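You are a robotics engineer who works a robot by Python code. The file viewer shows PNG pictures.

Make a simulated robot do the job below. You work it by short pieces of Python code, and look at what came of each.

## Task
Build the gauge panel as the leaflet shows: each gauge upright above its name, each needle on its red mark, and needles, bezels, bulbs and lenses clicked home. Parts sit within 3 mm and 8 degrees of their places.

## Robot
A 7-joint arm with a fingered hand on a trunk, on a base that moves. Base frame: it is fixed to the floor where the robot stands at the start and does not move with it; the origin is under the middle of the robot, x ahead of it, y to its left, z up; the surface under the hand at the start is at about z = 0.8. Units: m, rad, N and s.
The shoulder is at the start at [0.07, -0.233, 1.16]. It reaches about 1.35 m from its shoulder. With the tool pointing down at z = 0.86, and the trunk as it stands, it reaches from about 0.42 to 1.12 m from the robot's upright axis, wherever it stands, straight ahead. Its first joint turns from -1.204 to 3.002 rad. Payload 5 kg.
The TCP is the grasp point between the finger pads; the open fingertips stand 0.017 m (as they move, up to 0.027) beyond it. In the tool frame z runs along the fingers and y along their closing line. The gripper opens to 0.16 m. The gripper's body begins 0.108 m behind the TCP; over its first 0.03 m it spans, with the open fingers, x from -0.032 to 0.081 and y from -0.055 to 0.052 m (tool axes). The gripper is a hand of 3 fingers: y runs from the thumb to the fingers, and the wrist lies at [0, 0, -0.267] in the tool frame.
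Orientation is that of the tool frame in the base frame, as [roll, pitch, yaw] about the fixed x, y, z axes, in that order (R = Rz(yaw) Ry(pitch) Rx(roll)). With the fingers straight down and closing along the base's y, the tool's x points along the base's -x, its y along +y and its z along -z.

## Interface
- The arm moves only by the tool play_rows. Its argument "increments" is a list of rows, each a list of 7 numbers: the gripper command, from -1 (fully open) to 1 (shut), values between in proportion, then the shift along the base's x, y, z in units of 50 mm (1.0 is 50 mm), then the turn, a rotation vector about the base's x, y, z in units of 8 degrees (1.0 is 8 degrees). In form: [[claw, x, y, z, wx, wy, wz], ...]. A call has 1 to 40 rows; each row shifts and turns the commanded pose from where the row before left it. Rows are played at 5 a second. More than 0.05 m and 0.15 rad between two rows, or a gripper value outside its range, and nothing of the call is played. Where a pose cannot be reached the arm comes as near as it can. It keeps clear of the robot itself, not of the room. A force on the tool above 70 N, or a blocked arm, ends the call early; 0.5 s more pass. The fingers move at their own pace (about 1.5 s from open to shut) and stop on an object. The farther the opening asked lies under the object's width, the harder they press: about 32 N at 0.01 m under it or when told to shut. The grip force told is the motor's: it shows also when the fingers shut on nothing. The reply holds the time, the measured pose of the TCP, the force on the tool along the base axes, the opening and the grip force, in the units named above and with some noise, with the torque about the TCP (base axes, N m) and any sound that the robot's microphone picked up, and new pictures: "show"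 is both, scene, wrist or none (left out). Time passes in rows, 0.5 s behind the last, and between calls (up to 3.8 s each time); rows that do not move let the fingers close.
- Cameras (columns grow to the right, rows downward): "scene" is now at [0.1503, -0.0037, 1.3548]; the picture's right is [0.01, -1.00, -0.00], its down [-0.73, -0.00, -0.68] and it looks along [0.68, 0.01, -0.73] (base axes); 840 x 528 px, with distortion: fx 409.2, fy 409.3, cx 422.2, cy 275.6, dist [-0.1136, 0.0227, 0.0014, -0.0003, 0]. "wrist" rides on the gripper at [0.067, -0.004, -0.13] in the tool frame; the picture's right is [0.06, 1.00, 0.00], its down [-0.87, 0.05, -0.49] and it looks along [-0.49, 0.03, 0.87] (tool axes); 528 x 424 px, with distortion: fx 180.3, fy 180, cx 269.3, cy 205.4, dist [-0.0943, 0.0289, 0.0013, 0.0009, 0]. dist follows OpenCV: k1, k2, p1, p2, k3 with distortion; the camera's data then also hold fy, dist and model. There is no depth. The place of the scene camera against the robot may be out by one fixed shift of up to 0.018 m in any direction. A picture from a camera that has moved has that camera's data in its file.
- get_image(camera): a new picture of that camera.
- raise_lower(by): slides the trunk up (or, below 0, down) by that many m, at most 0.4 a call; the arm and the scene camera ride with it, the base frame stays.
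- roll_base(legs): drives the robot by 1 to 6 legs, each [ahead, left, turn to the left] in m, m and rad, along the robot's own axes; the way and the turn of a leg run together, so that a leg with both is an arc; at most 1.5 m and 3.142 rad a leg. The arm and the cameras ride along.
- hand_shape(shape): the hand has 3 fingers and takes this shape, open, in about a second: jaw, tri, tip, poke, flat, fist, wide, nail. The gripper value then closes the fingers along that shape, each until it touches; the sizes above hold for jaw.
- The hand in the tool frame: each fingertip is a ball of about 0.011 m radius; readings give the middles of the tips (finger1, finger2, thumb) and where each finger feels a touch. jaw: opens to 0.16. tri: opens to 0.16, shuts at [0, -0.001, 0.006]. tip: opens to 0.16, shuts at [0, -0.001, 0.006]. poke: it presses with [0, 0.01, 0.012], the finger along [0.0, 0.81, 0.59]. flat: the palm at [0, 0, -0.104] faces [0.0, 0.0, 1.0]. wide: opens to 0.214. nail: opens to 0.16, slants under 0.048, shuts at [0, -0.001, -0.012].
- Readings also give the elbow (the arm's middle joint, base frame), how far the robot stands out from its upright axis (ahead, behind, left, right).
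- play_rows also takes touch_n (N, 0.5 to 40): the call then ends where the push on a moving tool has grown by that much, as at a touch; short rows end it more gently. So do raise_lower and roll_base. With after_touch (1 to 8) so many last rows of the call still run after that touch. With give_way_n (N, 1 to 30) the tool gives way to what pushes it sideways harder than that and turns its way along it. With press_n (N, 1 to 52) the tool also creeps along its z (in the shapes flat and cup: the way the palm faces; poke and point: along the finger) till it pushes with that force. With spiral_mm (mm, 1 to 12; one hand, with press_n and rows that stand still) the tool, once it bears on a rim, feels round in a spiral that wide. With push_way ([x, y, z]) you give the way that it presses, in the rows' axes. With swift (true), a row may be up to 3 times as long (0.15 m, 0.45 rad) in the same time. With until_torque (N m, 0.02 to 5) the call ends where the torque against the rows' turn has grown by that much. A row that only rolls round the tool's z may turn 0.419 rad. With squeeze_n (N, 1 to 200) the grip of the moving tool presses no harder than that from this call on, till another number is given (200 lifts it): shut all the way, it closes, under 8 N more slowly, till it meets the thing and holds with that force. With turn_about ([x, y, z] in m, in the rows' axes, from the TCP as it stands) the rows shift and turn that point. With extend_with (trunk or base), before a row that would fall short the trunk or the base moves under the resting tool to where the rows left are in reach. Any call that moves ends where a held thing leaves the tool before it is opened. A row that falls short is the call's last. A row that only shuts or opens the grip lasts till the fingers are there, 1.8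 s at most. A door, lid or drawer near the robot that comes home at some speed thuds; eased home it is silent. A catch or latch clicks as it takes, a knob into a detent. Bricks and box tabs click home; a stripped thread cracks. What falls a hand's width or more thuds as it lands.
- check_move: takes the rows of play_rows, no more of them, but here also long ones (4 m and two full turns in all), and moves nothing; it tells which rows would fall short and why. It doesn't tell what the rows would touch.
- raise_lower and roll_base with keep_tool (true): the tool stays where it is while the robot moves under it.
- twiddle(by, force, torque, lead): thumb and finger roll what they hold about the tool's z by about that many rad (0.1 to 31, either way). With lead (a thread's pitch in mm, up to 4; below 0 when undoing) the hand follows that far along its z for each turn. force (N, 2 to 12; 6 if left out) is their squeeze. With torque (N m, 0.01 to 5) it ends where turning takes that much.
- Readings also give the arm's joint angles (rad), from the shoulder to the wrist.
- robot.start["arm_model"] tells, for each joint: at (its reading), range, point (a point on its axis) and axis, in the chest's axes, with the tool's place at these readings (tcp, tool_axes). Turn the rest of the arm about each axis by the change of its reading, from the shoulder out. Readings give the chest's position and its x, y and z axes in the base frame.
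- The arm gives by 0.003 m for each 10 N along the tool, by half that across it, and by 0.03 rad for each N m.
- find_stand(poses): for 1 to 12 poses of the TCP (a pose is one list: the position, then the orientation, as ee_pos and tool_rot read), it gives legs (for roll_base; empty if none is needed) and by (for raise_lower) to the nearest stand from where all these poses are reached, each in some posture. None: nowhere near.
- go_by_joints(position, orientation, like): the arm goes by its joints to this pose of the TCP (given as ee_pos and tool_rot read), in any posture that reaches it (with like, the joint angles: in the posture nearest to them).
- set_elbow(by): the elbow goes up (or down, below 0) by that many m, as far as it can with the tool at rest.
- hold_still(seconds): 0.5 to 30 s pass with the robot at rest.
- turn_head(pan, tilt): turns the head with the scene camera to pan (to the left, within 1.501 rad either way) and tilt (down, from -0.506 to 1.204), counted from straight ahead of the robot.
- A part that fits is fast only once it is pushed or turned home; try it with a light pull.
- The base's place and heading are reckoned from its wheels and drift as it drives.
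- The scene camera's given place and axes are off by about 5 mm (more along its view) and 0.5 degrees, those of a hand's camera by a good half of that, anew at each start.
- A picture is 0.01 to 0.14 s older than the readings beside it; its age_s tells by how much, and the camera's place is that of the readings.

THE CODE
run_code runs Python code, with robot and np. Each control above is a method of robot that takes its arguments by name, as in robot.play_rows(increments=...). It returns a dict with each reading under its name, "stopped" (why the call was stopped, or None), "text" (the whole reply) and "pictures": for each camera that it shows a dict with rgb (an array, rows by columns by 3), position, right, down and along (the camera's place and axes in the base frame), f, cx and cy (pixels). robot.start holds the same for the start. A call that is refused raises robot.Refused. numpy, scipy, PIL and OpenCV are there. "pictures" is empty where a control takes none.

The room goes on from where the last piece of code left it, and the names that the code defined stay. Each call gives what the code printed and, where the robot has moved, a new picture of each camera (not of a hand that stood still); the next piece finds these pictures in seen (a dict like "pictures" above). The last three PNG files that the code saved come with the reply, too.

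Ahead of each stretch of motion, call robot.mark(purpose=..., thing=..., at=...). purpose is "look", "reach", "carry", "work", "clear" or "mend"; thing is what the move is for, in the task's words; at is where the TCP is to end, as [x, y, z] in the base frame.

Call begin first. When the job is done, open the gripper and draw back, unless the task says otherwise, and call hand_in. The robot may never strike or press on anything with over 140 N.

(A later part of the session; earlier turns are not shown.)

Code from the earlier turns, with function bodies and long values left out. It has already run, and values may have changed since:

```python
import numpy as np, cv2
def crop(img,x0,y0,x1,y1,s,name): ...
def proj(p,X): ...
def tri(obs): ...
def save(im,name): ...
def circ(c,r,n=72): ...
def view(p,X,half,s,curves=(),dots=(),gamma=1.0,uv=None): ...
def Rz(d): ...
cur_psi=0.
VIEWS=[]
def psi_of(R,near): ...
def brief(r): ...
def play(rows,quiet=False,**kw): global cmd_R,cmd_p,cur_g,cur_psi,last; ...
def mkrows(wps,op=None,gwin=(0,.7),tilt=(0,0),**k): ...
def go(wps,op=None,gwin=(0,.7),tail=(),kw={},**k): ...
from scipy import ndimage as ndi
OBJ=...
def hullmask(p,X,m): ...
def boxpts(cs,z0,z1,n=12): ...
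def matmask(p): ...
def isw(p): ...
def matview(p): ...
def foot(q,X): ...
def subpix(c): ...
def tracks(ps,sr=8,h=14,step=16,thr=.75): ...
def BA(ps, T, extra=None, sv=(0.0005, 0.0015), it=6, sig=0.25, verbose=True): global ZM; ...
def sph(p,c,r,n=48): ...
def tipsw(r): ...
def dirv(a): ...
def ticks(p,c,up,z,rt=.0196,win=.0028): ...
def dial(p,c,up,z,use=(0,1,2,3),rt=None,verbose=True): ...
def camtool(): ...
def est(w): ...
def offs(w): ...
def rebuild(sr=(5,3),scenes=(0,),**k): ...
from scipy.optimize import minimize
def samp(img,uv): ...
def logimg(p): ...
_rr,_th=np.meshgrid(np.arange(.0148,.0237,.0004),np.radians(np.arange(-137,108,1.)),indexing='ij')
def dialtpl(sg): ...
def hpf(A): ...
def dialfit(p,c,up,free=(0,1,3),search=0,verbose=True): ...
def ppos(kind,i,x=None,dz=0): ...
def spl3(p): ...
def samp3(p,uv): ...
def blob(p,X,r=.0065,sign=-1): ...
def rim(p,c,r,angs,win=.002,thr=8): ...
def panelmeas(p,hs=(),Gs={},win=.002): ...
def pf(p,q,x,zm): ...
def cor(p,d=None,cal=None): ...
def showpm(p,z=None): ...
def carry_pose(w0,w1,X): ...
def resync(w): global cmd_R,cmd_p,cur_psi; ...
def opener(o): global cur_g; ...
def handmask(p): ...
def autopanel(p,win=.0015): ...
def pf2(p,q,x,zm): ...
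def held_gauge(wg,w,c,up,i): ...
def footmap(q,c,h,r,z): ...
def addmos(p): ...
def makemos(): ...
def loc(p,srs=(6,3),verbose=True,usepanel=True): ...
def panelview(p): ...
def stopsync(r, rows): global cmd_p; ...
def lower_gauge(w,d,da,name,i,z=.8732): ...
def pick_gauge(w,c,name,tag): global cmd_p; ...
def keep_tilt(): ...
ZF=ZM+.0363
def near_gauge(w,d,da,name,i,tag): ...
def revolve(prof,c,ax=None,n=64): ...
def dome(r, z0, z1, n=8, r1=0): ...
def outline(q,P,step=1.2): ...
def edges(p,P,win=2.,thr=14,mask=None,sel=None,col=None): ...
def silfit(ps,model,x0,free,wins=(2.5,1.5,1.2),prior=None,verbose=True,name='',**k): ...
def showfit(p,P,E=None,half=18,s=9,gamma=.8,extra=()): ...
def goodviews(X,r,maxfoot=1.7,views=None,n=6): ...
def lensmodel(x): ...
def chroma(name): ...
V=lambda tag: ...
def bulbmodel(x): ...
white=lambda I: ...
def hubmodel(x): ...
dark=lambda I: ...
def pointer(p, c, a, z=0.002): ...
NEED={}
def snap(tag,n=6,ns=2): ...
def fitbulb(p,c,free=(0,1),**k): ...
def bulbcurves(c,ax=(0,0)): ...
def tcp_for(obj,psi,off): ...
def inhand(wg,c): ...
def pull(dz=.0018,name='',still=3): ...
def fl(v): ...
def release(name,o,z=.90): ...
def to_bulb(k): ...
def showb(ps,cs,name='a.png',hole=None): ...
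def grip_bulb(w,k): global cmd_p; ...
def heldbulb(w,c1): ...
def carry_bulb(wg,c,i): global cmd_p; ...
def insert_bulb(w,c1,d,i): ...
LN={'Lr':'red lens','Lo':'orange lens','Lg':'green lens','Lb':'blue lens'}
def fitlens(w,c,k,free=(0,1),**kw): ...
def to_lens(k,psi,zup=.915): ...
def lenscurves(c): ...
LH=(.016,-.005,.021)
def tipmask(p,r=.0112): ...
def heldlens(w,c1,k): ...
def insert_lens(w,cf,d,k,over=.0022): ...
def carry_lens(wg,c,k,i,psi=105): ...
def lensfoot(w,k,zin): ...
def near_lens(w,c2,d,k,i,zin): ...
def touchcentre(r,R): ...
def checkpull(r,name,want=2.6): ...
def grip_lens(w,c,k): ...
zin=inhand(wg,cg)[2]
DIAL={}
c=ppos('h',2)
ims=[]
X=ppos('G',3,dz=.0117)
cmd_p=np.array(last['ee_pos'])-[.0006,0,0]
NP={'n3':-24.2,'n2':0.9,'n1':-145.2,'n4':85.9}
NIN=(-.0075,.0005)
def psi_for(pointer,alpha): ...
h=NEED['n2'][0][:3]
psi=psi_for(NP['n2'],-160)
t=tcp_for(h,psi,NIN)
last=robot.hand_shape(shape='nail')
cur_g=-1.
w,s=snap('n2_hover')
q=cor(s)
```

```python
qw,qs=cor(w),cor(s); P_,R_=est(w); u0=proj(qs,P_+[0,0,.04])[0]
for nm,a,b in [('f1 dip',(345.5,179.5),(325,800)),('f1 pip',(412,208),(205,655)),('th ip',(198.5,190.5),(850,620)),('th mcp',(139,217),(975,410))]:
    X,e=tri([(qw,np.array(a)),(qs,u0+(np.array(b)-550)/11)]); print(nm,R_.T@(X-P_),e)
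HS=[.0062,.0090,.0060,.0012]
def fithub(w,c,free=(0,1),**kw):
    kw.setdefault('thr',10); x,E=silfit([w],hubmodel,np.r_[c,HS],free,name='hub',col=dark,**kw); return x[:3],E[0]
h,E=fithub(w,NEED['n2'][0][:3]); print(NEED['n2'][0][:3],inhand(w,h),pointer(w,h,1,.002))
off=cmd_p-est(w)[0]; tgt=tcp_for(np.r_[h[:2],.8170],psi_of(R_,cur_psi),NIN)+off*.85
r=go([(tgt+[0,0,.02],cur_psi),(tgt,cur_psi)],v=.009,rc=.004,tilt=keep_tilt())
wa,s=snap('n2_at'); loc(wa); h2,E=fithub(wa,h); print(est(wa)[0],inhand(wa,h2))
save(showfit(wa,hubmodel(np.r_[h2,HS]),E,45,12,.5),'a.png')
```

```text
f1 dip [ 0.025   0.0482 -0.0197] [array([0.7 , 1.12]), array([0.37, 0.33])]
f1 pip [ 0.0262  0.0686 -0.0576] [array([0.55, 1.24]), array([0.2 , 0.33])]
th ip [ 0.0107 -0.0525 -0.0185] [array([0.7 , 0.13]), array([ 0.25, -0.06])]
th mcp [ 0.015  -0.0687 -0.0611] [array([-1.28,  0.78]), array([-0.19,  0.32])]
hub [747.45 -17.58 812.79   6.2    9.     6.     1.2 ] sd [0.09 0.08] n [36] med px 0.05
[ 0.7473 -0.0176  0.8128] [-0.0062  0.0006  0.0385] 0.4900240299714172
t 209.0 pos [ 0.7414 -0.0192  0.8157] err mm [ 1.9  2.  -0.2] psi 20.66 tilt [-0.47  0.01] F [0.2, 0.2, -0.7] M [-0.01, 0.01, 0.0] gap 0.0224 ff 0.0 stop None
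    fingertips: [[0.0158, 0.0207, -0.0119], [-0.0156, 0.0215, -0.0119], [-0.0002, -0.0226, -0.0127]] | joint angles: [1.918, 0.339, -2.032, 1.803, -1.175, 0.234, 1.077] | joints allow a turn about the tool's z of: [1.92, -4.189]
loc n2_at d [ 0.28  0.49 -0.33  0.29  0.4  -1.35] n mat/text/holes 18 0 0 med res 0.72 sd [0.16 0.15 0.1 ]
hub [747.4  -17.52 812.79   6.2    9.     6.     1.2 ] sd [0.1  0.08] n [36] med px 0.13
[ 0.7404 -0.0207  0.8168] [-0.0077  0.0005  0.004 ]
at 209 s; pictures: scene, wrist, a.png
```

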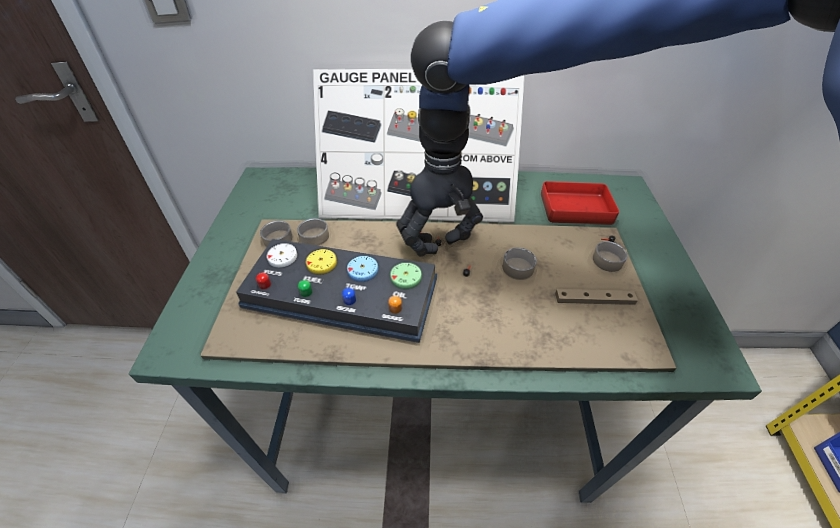

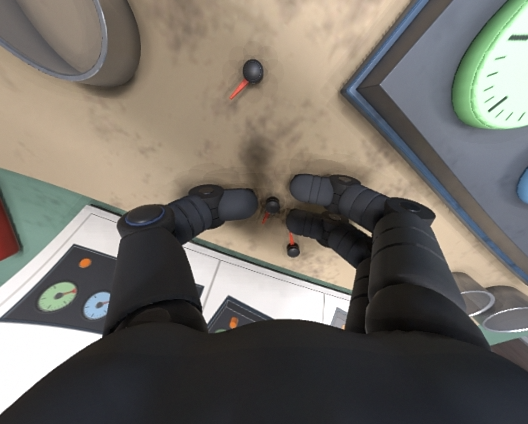

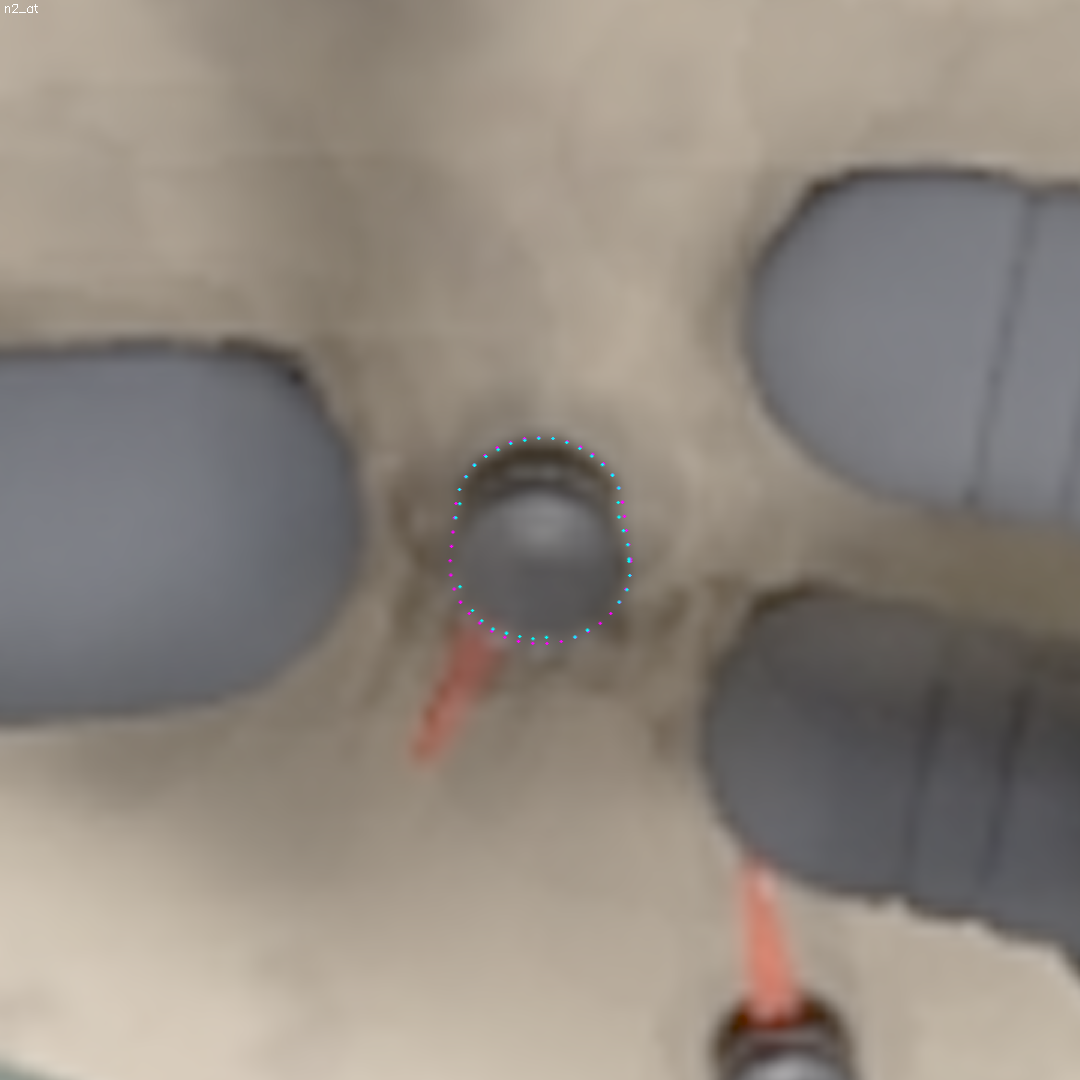

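```python
off=cmd_p-est(wa)[0]
r=play([[cur_g,0,0,-.001/.05,0,0,0]]*2+[[cur_g,0,0,0,0,0,0]]*3,press_n=3)
r=play([[1,0,0,0,0,0,0]],squeeze_n=5,press_n=3)
wg,s=snap('n2_grip'); loc(wg); print(est(wg)[0]); h2,E=fithub(wg,h); print(inhand(wg,h2),pointer(wg,h2,1,.002))
save(np.hstack([showfit(wg,hubmodel(np.r_[h2,HS]),E,30,11,.5),view(cor(wg),h2+[0,0,.004],30,11,gamma=.5)]),'a.png')
```

```text
t 210.5 pos [ 0.7407 -0.0214  0.8097] err mm [ 1.2 -0.2 -4.2] psi 20.66 tilt [-0.43 -0.1 ] F [-0.5, -1.1, 3.4] M [0.02, 0.0, 0.01] gap 0.0224 ff 0.0 stop None
    mean force: [0.14, -0.03, 1.61] | fingertips: [[0.0158, 0.0207, -0.0119], [-0.0151, 0.0203, -0.0121], [-0.0002, -0.0226, -0.0127]] | touch: [[0.0156, 0.0203, -0.0016], [-0.0159, 0.0202, -0.0016], [0.0003, -0.0238, -0.0022]] | joint angles: [1.909, 0.339, -2.033, 1.801, -1.171, 0.225, 1.075] | joints allow a turn about the tool's z of: [1.92, -4.189]
t 211.2 pos [ 0.7407 -0.0209  0.81  ] err mm [ 1.2  0.3 -3.9] psi 20.55 tilt [-0.15 -0.18] F [-0.5, 1.0, 3.6] M [0.01, 0.03, -0.01] gap 0.0099 ff 0.0 stop None
    fingertips: [[0.0145, 0.0136, -0.0123], [-0.0159, 0.0141, -0.0124], [0.0007, -0.0157, -0.0135]] | touch: [[0.0149, 0.0141, -0.0025], [-0.0141, 0.0138, -0.0023], [0.0003, -0.0161, -0.0008]] | joint angles: [1.909, 0.34, -2.033, 1.801, -1.169, 0.227, 1.075] | joints allow a turn about the tool's z of: [1.92, -4.189]
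loc n2_grip d [-0.2   0.81  0.5   1.86 -0.52  0.63] n mat/text/holes 14 0 0 med res 0.58 sd [0.17 0.18 0.1 ]
[ 0.7401 -0.0203  0.8106]
hub [747.39 -17.57 812.79   6.2    9.     6.     1.2 ] sd [0.1  0.11] n [31] med px 0.18
[-0.0078  0.     -0.0022] 0.2739056424904672
at 211 s; pictures: scene, wrist, a.png
```

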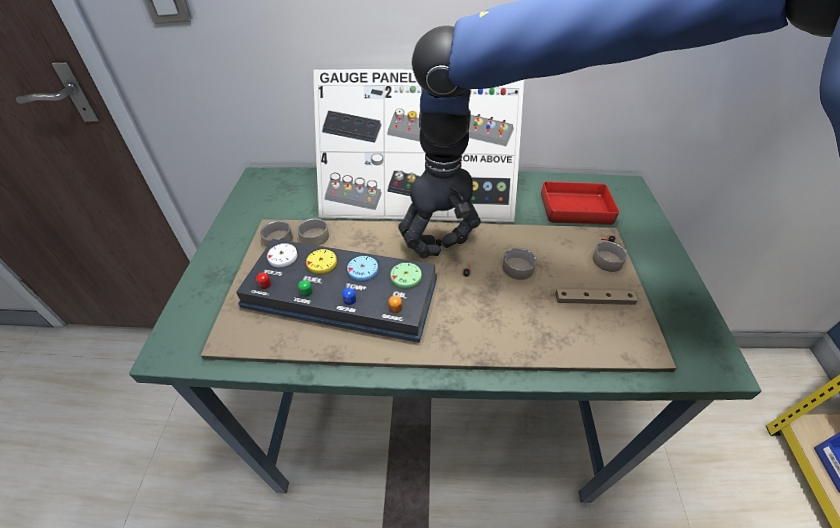

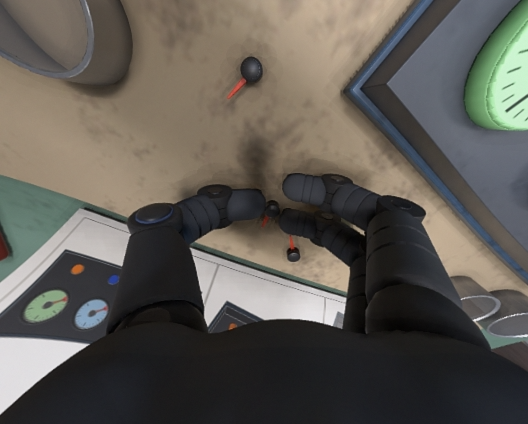

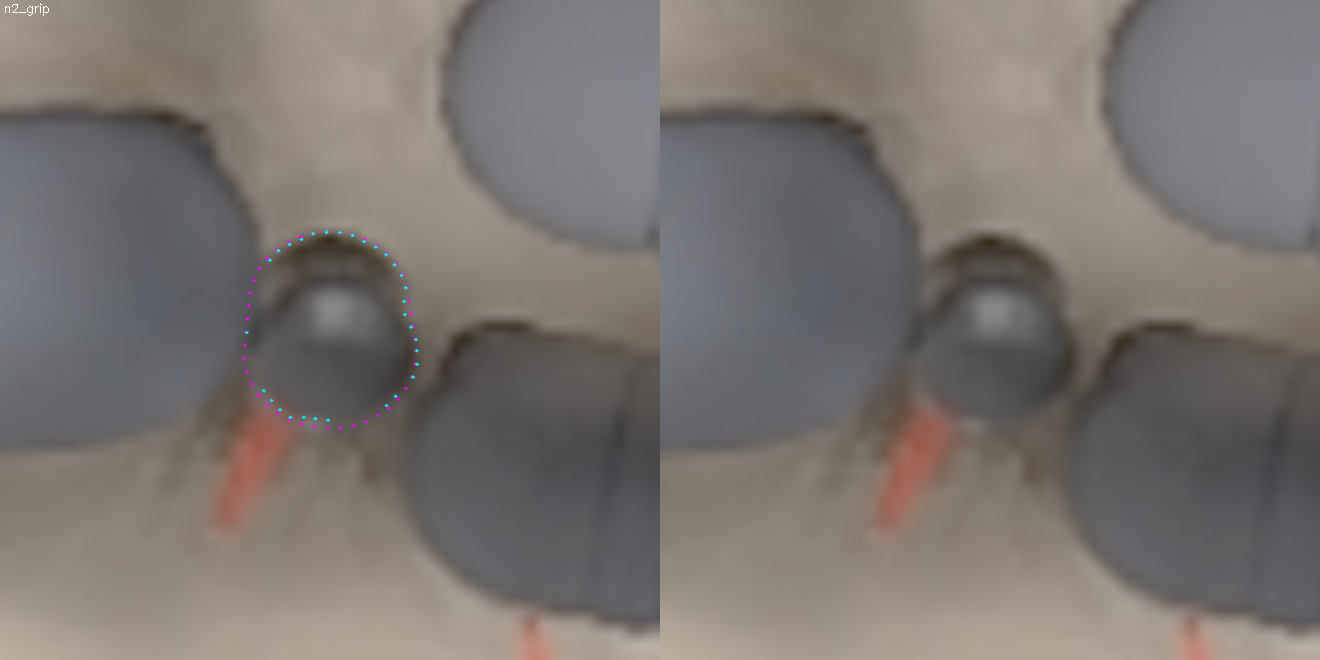

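```python
r=play([[1,0,0,0,0,0,0]]*4,squeeze_n=5,press_n=3)
wg,s=snap('n2_grip'); loc(wg); print(est(wg)[0]); h2,E=fithub(wg,h); print(inhand(wg,h2),pointer(wg,h2,1,.002))
save(np.hstack([showfit(wg,hubmodel(np.r_[h2,HS]),E,30,11,.5),view(cor(wg),h2+[0,0,.004],30,11,gamma=.5)]),'a.png')
```

```text
t 212.4 pos [ 0.7407 -0.0214  0.8099] err mm [ 1.2 -0.2 -4. ] psi 20.55 tilt [-0.22 -0.33] F [0.7, -1.3, 3.0] M [0.0, -0.03, -0.02] gap 0.0035 ff 5.1 stop None
    mean force: [0.01, 0.16, 2.82] | fingertips: [[0.0155, 0.009, -0.0121], [-0.0153, 0.012, -0.0128], [-0.0005, -0.0149, -0.0127]] | touch: [-, [-0.011, 0.0066, -0.004], [-0.0061, -0.0069, -0.0041]] | joint angles: [1.909, 0.34, -2.033, 1.801, -1.169, 0.225, 1.075] | joints allow a turn about the tool's z of: [1.92, -4.189]
loc n2_grip d [-0.57  0.89  0.38 -0.35 -3.18  0.33] n mat/text/holes 16 0 0 med res 0.85 sd [0.18 0.1  0.1 ]
[ 0.7402 -0.021   0.8105]
hub [747.43 -19.35 812.79   6.2    9.     6.     1.2 ] sd [0.16 0.19] n [28] med px 0.31
[-0.0074 -0.001  -0.0022] -3.3654518237005235
at 212 s; pictures: scene, wrist, a.png
```

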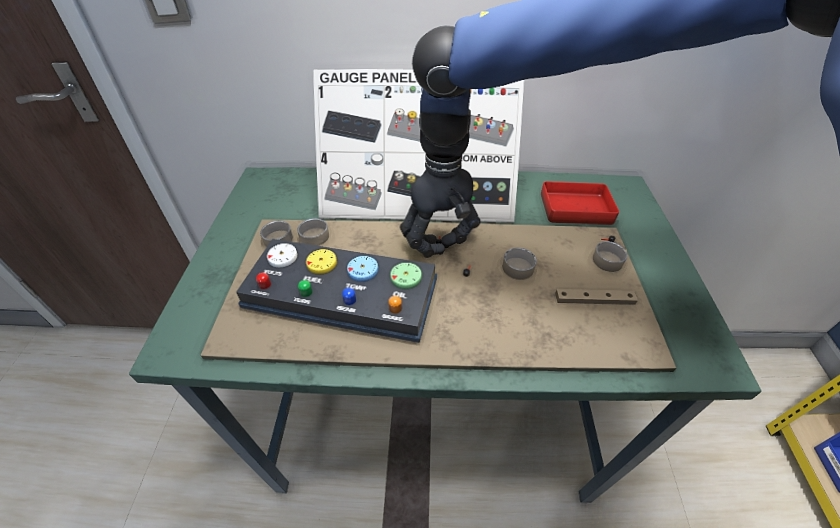

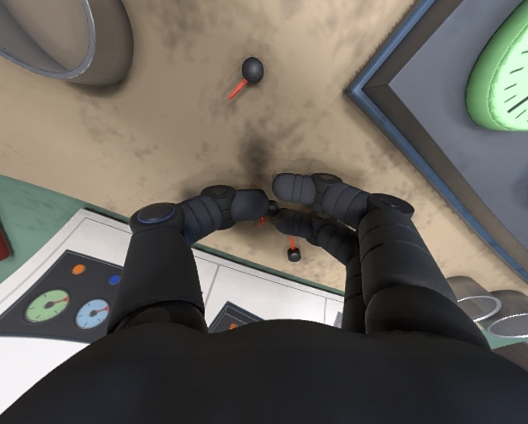

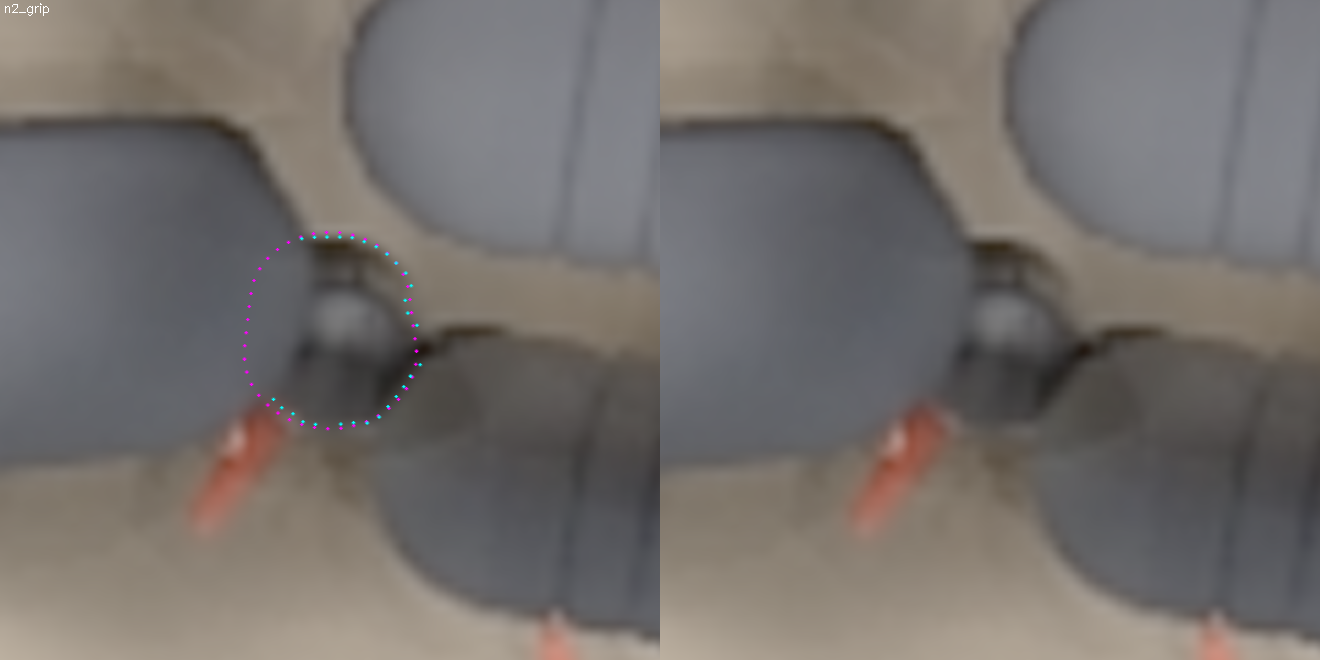

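```python
cmd_p=est(wg)[0]+[off[0],off[1],-.0015]
robot.mark(purpose='carry',thing='needle',at=fl(ppos('G',0,dz=.012)))
r=play([[1,0,0,v/.05,0,0,0] for v in (.003,.006,.008)])
w,s=snap('n2_lift'); loc(w); print(est(w)[0]); h1,M=carry_pose(wg,w,h2); h3,E=fithub(w,h1); print(inhand(w,h3),pointer(w,h3,-3,.002))
save(np.hstack([view(cor(wg),h2+[0,0,.004],30,11,gamma=.5),view(cor(w),h1+[0,0,.004],30,11,gamma=.5)]),'a.png')
loc(s); save(view(cor(s),h1+[0,0,.004],22,20,[circ(h1,.006,20),circ(h1+[0,0,.008],.006,20)],gamma=.5),'b.png')
```

```text
t 213.5 pos [ 0.7399 -0.0204  0.8249] err mm [ 0.6  1.1 -1.1] psi 20.55 tilt [-0.26 -0.22] F [0.2, 0.0, 0.4] M [0.02, -0.01, 0.04] gap 0.003 ff 5.2 stop None
    fingertips: [[0.0155, 0.009, -0.0121], [-0.0153, 0.012, -0.0128], [-0.0005, -0.0149, -0.0127]] | touch: [-, [-0.0099, 0.0048, -0.0055], [-0.0061, -0.0056, -0.0056]] | joint angles: [1.925, 0.344, -2.021, 1.805, -1.185, 0.241, 1.075] | joints allow a turn about the tool's z of: [1.92, -4.189]
loc n2_lift d [-1.17  1.18 -1.11 -0.11 -0.49  0.45] n mat/text/holes 18 0 0 med res 0.51 sd [0.15 0.16 0.09]
[ 0.7399 -0.0213  0.8257]
hub [747.08 -19.88 827.97   6.2    9.     6.     1.2 ] sd [0.15 0.12] n [24] med px 0.30
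[-0.0072 -0.0012 -0.0023] -1.8357895544443048
loc n2_lift d [ 0.19  0.3   0.22 -0.39  0.35 -0.19] n mat/text/holes 309 0 0 med res 0.26 sd [0.19 0.19 0.14]
at 213 s; pictures: scene, wrist, a.png, b.png
```

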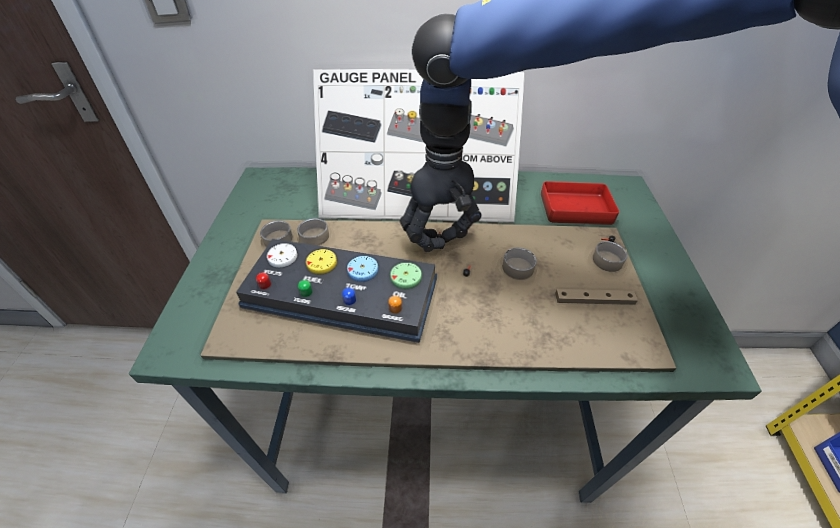

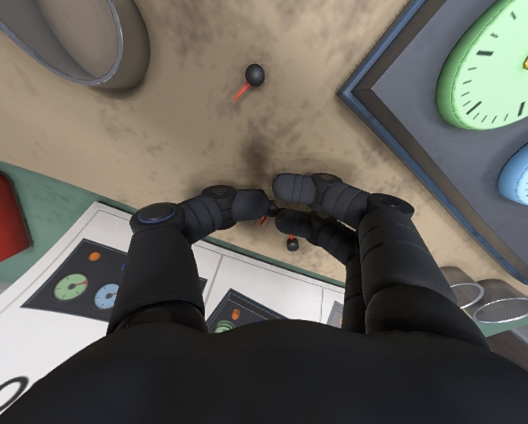

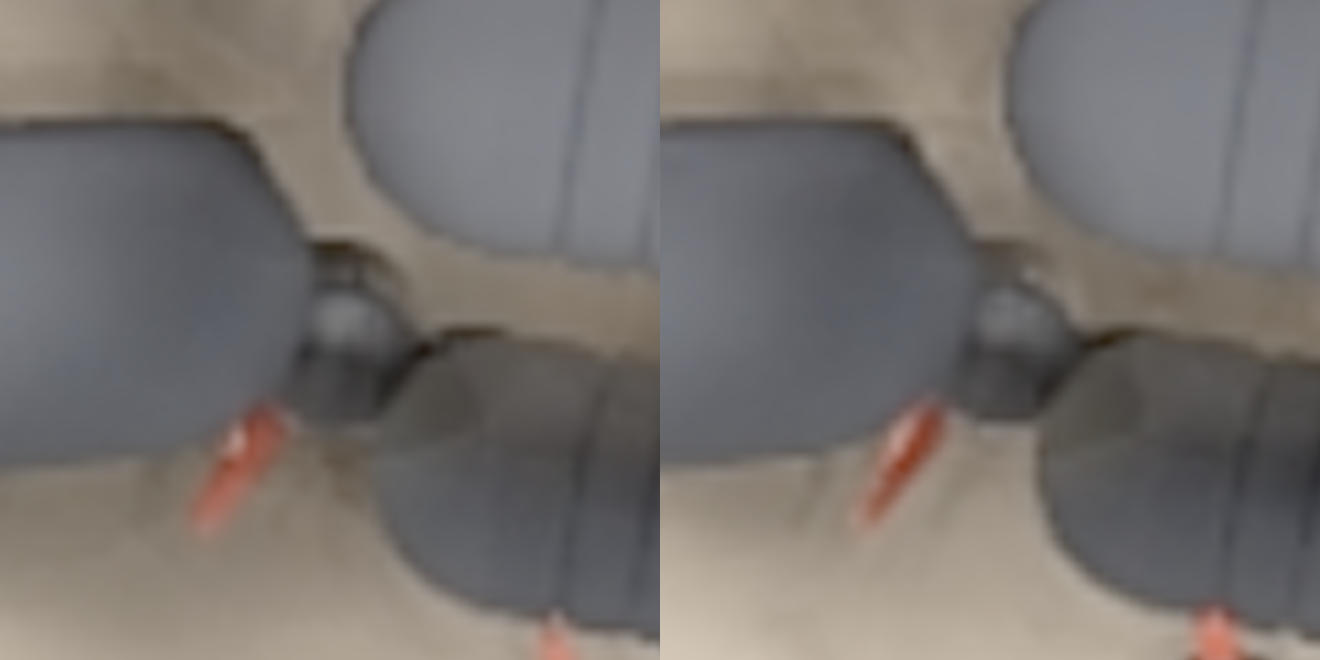

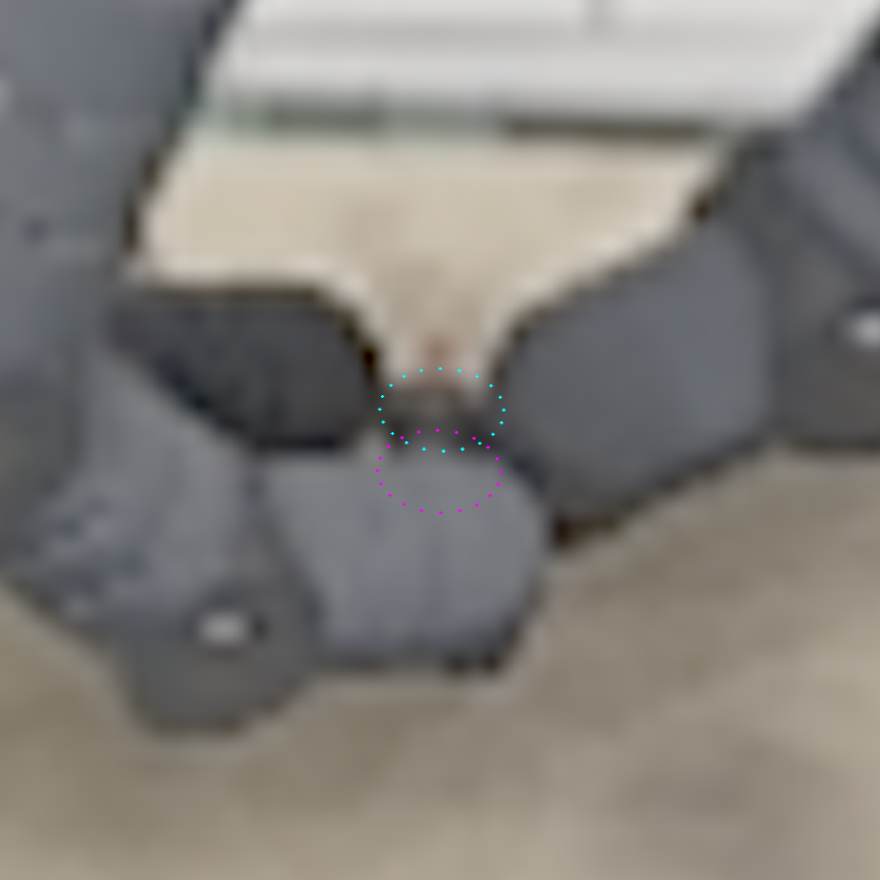

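```python
def dialpos(i): return ppos('G',i,dz=.0117)+np.r_[DIAL[i][:2]*1e-3,0]
def nailmask(p,hub=None,grow=0):
    m=np.ones(p['rgb'].shape[:2],np.uint8); q=cor(p); P_,R_=est(p)
    for t in np.array(p['r']['fingertips']):
        s_=np.sign(t[1]); ch=[(t,.0112),(t+[0,s_*.028,-.007],.0135),(np.array([t[0],s_*(.058+.5*abs(t[1])),-.058]),.017),(np.array([t[0],s_*.045,-.10]),.018)]
        for (a,ra),(b,rb) in zip(ch[:-1],ch[1:]):
            for u in np.linspace(0,1,7): hullmask(q,sph(q,P_+R_@(a+(b-a)*u),ra+(rb-ra)*u+grow,20),m)
    m[312:]=0
    if hub is not None: hullmask(q,revolve([(.008,0),(.008,.009)],hub),m)
    return m
_hm0=handmask
def handmask(p):
    if isw(p) and p['r'].get('shape')=='nail' and p['r']['finger_gap']<.05:
        m=nailmask(p,grow=.002)
        if p.get('held'): P_,R_=est(p); hullmask(cor(p),P_+np.vstack([circ((-.012,-.003,z),.02,24) for z in (-.002,-.012)])@R_.T,m)
        return m
    return _hm0(p)
def dialmasked(p,c,up,m,free=(0,1)):
    q=cor(p); L=logimg(p); c=np.array(c,float); T0=hpf(dialtpl(.00055*foot(q,c)))
    lo=np.stack([_rr*np.cos(_th),_rr*np.sin(_th),0*_rr],-1).reshape(-1,3)
    u=np.round(proj(q,c+lo@Rz(up).T)).astype(int); Wt=m[u[:,1].clip(0,423),u[:,0].clip(0,527)].reshape(_rr.shape).astype(float); Wt=ndi.minimum_filter1d(Wt,9,axis=1)
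    T=T0*Wt; T/=np.linalg.norm(T)
    def sc(y):
        x=np.zeros(4); x[list(free)]=y
        A=samp(L,proj(q,c+x[:3]*1e-3+lo@Rz(up+x[3]).T)).reshape(_rr.shape); A=(A-ndi.gaussian_filter1d(A*Wt,7,axis=1)/(ndi.gaussian_filter1d(Wt,7,axis=1)+1e-6))*Wt
        A=np.clip(A,-.6,.3); return -(A*T).sum()/np.linalg.norm(A)
    o=minimize(sc,np.zeros(len(free)),method='Nelder-Mead',options={'initial_simplex':np.vstack([np.zeros(len(free)),np.eye(len(free))*.5]),'xatol':.01,'fatol':1e-5}); x=np.zeros(4); x[list(free)]=o.x
    print('dial (masked) shift mm',x.round(2),'score %.2f seen %.0f%%'%(-o.fun,100*Wt.mean())); return c+x[:3]*1e-3,up+x[3],-o.fun
def heldhub(w,h1):
    m=nailmask(w,grow=-.001); h,E=fithub(w,h1,masks=[m],wins=(2,1.5,1.2),thr=8); return h,E
def carry_needle(w,hin,pa,i,dpsi=None):
    goal=(DIAL[i][2]+125)*.6+112.9*.4; dp=(goal-pa+180)%360-180 if dpsi is None else dpsi
    psi=cur_psi+dp; t=tcp_for(dialpos(i),psi,hin); print('turn',dp,'psi',psi)
    robot.mark(purpose='carry',thing='needle',at=fl([t[0],t[1],.864]))
    go([((cmd_p[0],cmd_p[1],.905),cur_psi+dp*.15),((t[0],t[1],.91),psi),((t[0],t[1],.8745),psi)],rc=[.03,.018],v=.036,ease=2.5,tilt=keep_tilt())
    return goal
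def look_needle(tag,hin,i,goal):
    w,s=snap(tag); w['held']=1; loc(w); P_,R_=est(w); h1=P_+R_@hin
    h,E=heldhub(w,h1); c,u,sc=dialmasked(w,dialpos(i),DIAL[i][2],nailmask(w,h,.0005)); pa=pointer(w,h,goal,.002)
    d=c-h; print('hub',h,'in hand',inhand(w,h),'pointer %.1f goal %.1f'%(pa,goal),'hub above face mm %.1f'%(-d[2]*1e3),'shift',d[:2]*1e3); d[2]=0
    save(np.hstack([showfit(w,hubmodel(np.r_[h,HS]),E,34,10,.6,extra=[circ(c,.004,20),circ(c,.0229,60)]),view(cor(w),h+[0,0,.004],34,10,gamma=.6)]),'a.png')
    return w,h,c,d,pa
hin=np.array([-.0074,-.0010,-.0022]); OBJ.pop('n2')
goal=carry_needle(w,hin,-2.2,0)
w,h,c,d,pa=look_needle('n2_over',hin,0,goal)
```

```text
turn 115.22594570247918 psi 136.12594570247916
t 218.1 pos [0.6723 0.2586 0.8753] err mm [1.1 1.6 0.8] psi 135.77 tilt [0.22 0.18] F [0.3, 0.2, 0.0] M [-0.02, -0.03, -0.06] gap 0.0025 ff 5.2 stop None
    fingertips: [[0.0155, 0.009, -0.0121], [-0.0145, 0.0116, -0.0113], [-0.0005, -0.0149, -0.0127]] | touch: [-, [-0.0101, 0.0056, -0.0049], [-0.006, -0.0069, -0.0037]] | joint angles: [2.087, -0.134, -2.061, 1.63, -0.976, 0.475, -0.586] | joints allow a turn about the tool's z of: [3.665, -2.269]
loc n2_over d [-0.93  0.55 -0.76 -1.93 -1.18  0.53] n mat/text/holes 18 6 0 med res 0.71 sd [0.28 0.28 0.22]
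hub [666.48 264.25 876.39   6.2    9.     6.     1.2 ] sd [0.18 0.11] n [22] med px 0.13
dial (masked) shift mm [0.69 0.05 0.   0.  ] score 0.88 seen 20%
hub [0.6665 0.2643 0.8764] in hand [-0.0074 -0.0009 -0.0022] pointer 110.2 goal 113.0 hub above face mm 10.5 shift [ 0.7831 -1.3717]
at 218 s; pictures: scene, wrist, a.png
```

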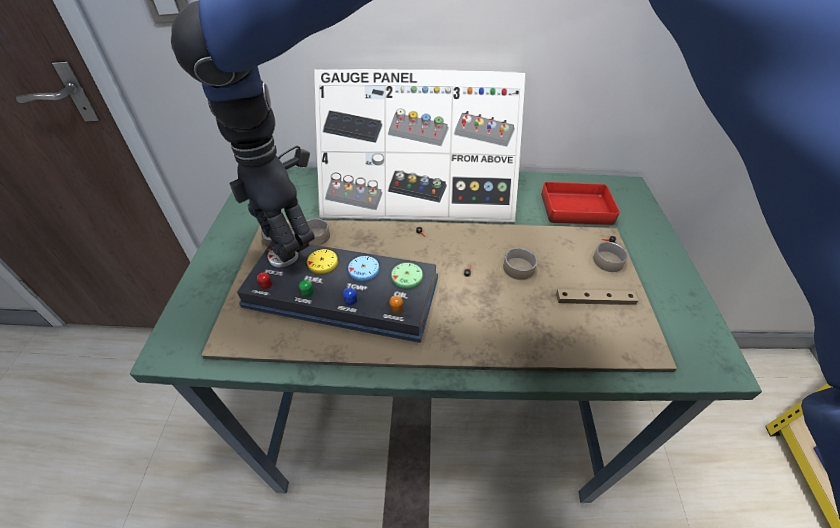

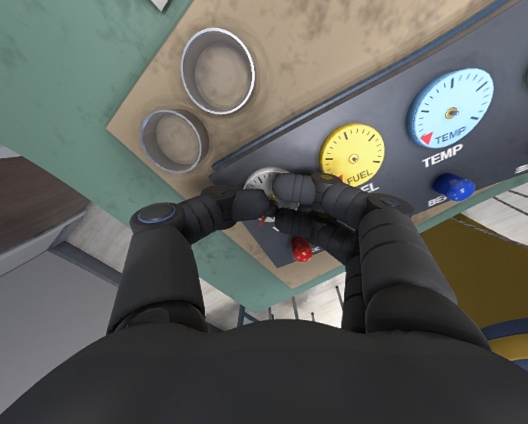

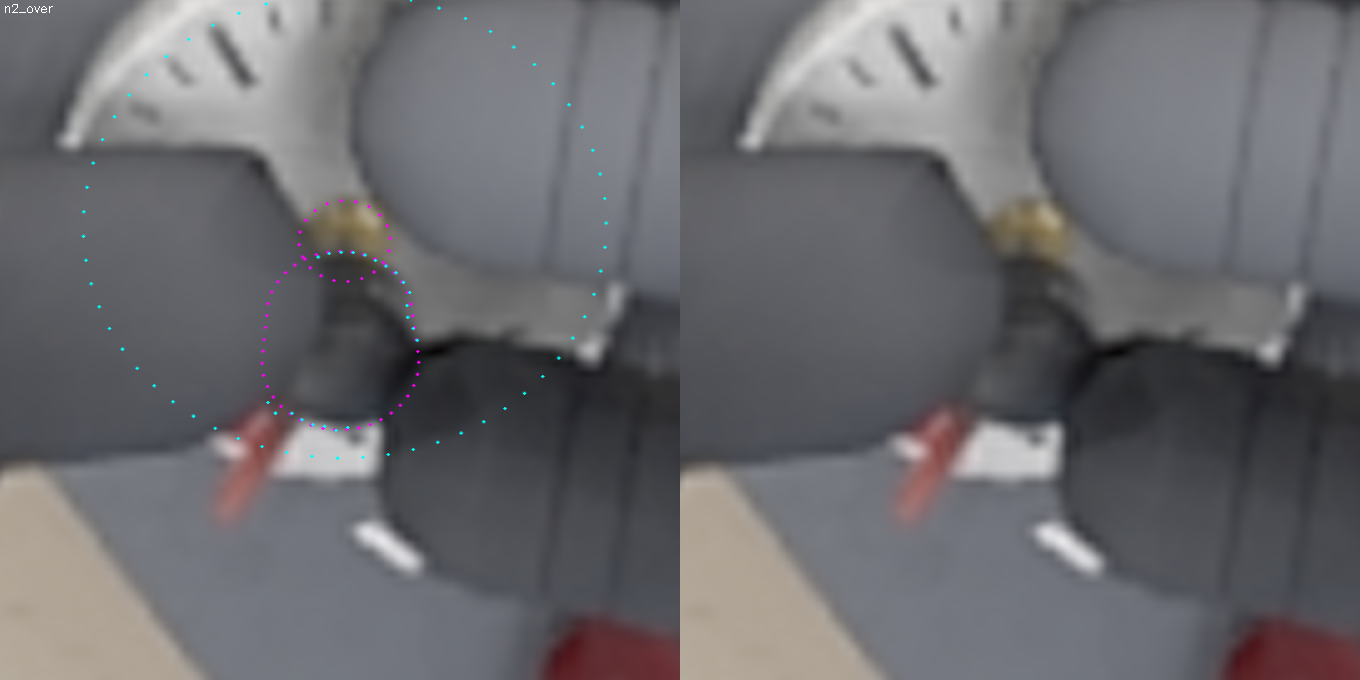

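```python
import inspect
print(HS)
w,h,c,d,pa=look_needle('n2_over2',hin,0,goal)
print(offs(w))
save(crop(w,(0,0,528,424),2) if False else cv2.resize(w['rgb'].astype(np.uint8),None,fx=2,fy=2),'b.png')
```

```text
[0.0062, 0.009, 0.006, 0.0012]
loc n2_over2 d [-0.93  0.56 -0.78 -2.03 -1.17  0.56] n mat/text/holes 18 6 0 med res 0.67 sd [0.28 0.28 0.22]
hub [666.5  264.25 876.37   6.2    9.     6.     1.2 ] sd [0.18 0.11] n [23] med px 0.13
dial (masked) shift mm [0.69 0.04 0.   0.  ] score 0.88 seen 20%
hub [0.6665 0.2642 0.8764] in hand [-0.0074 -0.0009 -0.0022] pointer 110.3 goal 113.0 hub above face mm 10.5 shift [ 0.7594 -1.379 ]
(array([ 0.0001, -0.0014,  0.0003]), np.float64(0.3152149935870341), array([ 0.0713, -0.0268]))
at 218 s; pictures: a.png, b.png
```

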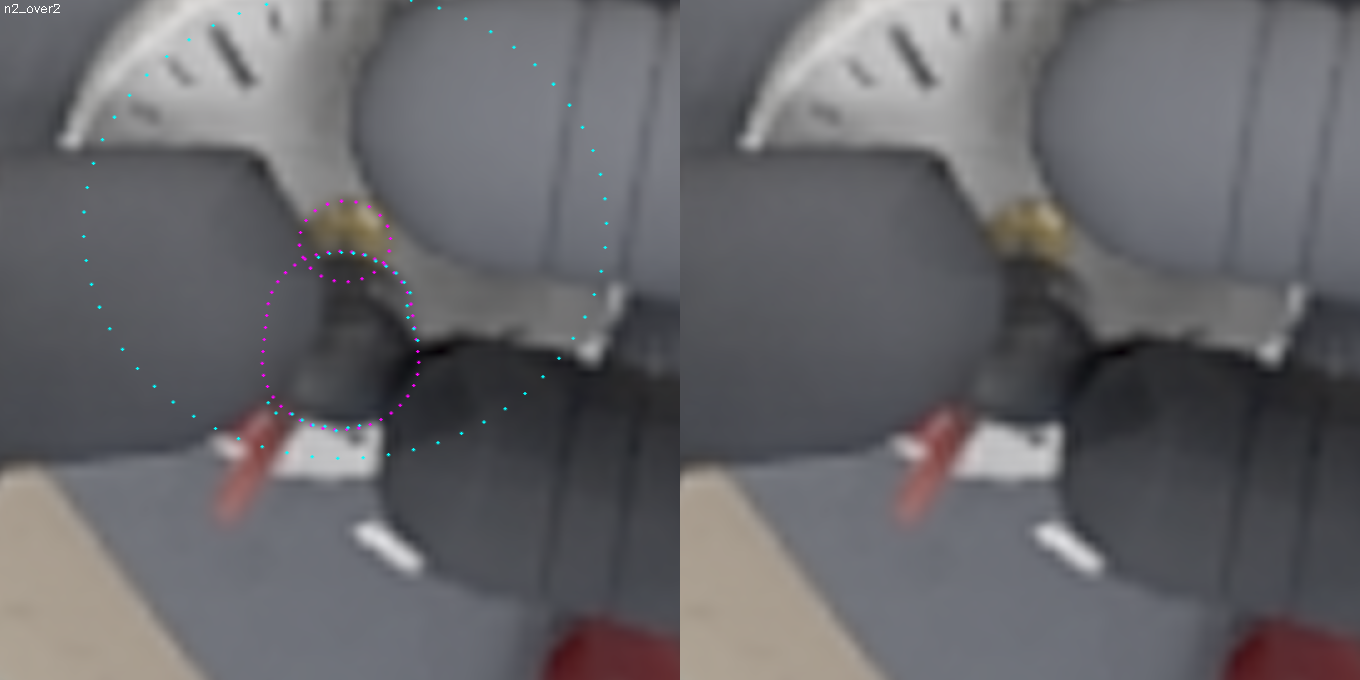

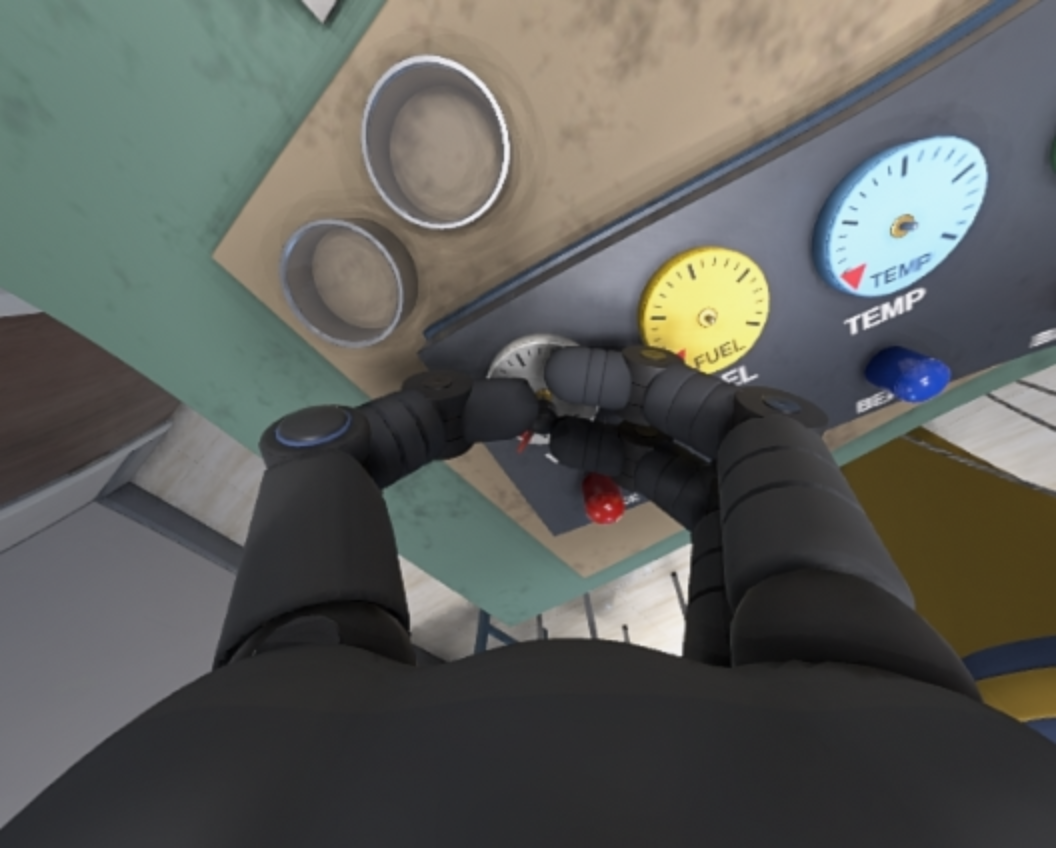

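```python
def correct_needle(w,hin,d,pa,goal,dz,k=.8):
    P_,R_=est(w); r0=R_@hin; dp=(goal-pa+180)%360-180
    r1=Rz(dp)@r0; t=cmd_p+k*np.array([d[0],d[1],0])+np.r_[(r0-r1)[:2],0]+[0,0,dz]
    robot.mark(purpose='carry',thing='needle',at=fl(t))
    return go([(t,cur_psi+dp)],v=.002,ease=1,tilt=keep_tilt())
correct_needle(w,hin,d,pa,goal,-.003)
w,h,c,d,pa=look_needle('n2_over3',hin,0,goal); print(offs(w))
```

```text
t 219.0 pos [0.674  0.2596 0.8734] err mm [1.9 3.5 1.9] psi 138.69 tilt [ 0.35 -0.08] F [-0.4, 0.4, 0.3] M [-0.01, -0.02, -0.03] gap 0.0025 ff 4.8 stop None
    fingertips: [[0.0155, 0.009, -0.0121], [-0.0145, 0.0116, -0.0113], [-0.0005, -0.0149, -0.0127]] | touch: [-, [-0.0096, 0.005, -0.0047], [-0.0055, -0.0063, -0.0045]] | joint angles: [2.091, -0.136, -2.068, 1.632, -0.963, 0.471, -0.632] | joints allow a turn about the tool's z of: [3.665, -2.094]
loc n2_over3 d [-1.26  0.   -1.14 -6.36 -2.34 -2.99] n mat/text/holes 20 8 0 med res 0.68 sd [0.21 0.24 0.23]
hub [667.02 263.58 873.35   6.2    9.     6.     1.2 ] sd [0.18 0.1 ] n [21] med px 0.12
dial (masked) shift mm [0.75 0.04 0.   0.  ] score 0.80 seen 16%
hub [0.667  0.2636 0.8734] in hand [-0.0073 -0.0009 -0.0022] pointer 111.5 goal 113.0 hub above face mm 7.4 shift [ 0.3033 -0.7116]
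(array([ 0.0002, -0.002 ,  0.0003]), np.float64(0.3961266400191903), array([-0.0239, -0.2111]))
at 219 s; pictures: scene, wrist, a.png
```

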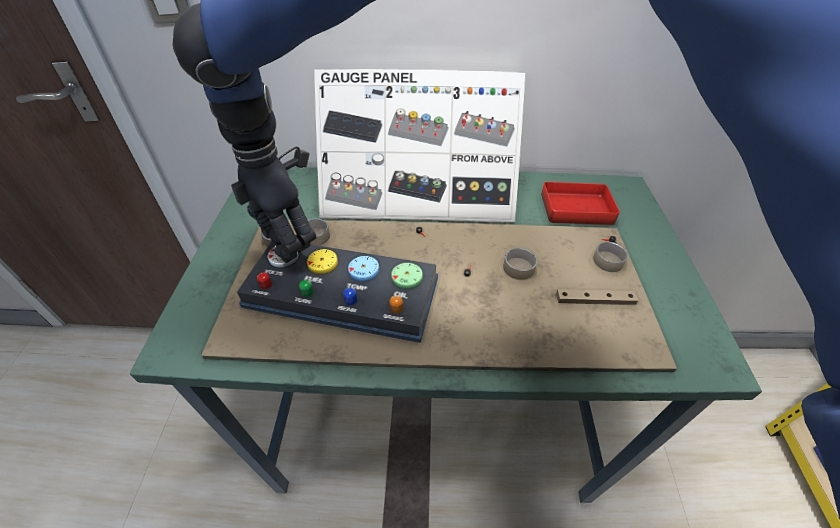

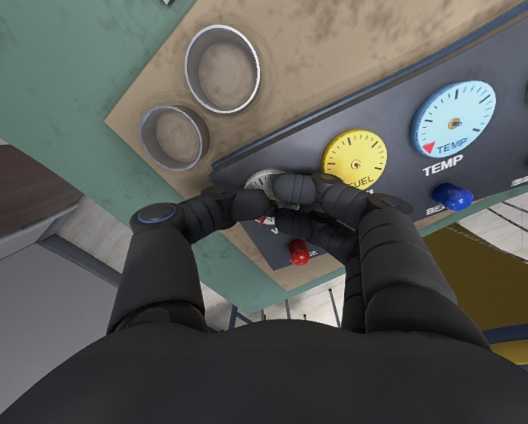

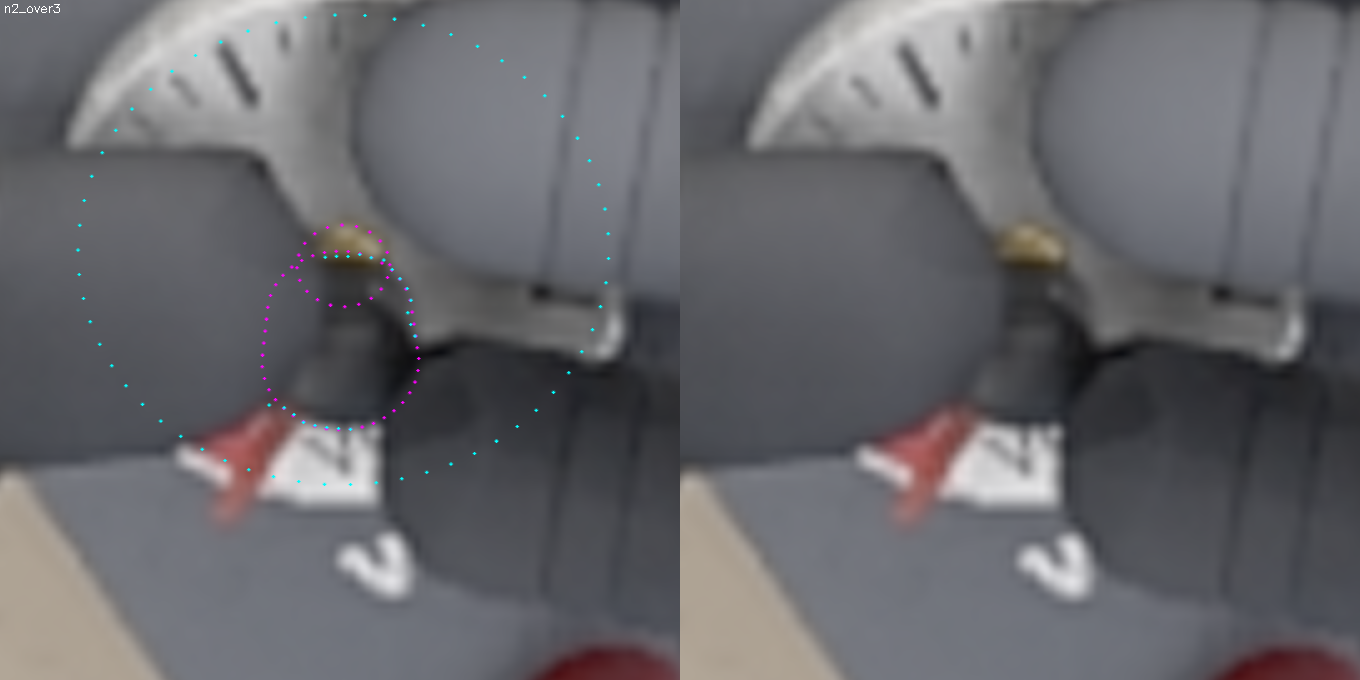

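```python
def seat_needle(d,hgt,k=.6,over=.0025,tn=5):
    n=int(np.ceil((hgt+over)/.002)); dz=-(hgt+over)/n
    robot.mark(purpose='work',thing='needle',at=fl(cmd_p+[k*d[0],k*d[1],-(hgt+over)]))
    rows=[[cur_g,(k*d[0]/.05 if j==0 else 0),(k*d[1]/.05 if j==0 else 0),dz/.05*(.5 if j==0 else 1),0,0,0] for j in range(n)]+[[cur_g,0,0,dz/.05*.5,0,0,0]]
    return play(rows,touch_n=tn)
r=seat_needle(d,.0074)
w,h,c,d,pa=look_needle('n2_down',hin,0,goal); print(offs(w))
```

```text
t 220.4 pos [0.6738 0.2578 0.8644] err mm [1.5 2.1 2.8] psi 138.69 tilt [ 0.32 -0.21] F [1.2, 1.3, 3.2] M [0.03, 0.0, -0.01] gap 0.0026 ff 5.5 stop None
    fingertips: [[0.0155, 0.009, -0.0121], [-0.0147, 0.0117, -0.012], [-0.0005, -0.0149, -0.0127]] | touch: [-, [-0.0106, 0.0047, -0.0054], [-0.0055, -0.0073, -0.0036]] | joint angles: [2.079, -0.136, -2.075, 1.634, -0.96, 0.459, -0.634] | joints allow a turn about the tool's z of: [3.84, -2.094] | heard: snap
loc n2_down d [-1.46  0.33 -0.21 -3.77 -1.21  1.39] n mat/text/holes 17 6 0 med res 0.66 sd [0.3  0.28 0.25]
hub [667.67 263.72 864.87   6.2    9.     6.     1.2 ] sd [0.16 0.13] n [22] med px 0.15
dial (masked) shift mm [ 1.16 -0.2   0.    0.  ] score 0.92 seen 9%
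hub [0.6677 0.2637 0.8649] in hand [-0.0077 -0.0014 -0.0022] pointer 112.6 goal 113.0 hub above face mm -1.0 shift [ 0.0568 -1.0923]
(array([-0.0003, -0.0019, -0.0011]), np.float64(0.11311038566304887), array([ 0.0621, -0.2098]))
at 220 s; pictures: scene, wrist, a.png
```

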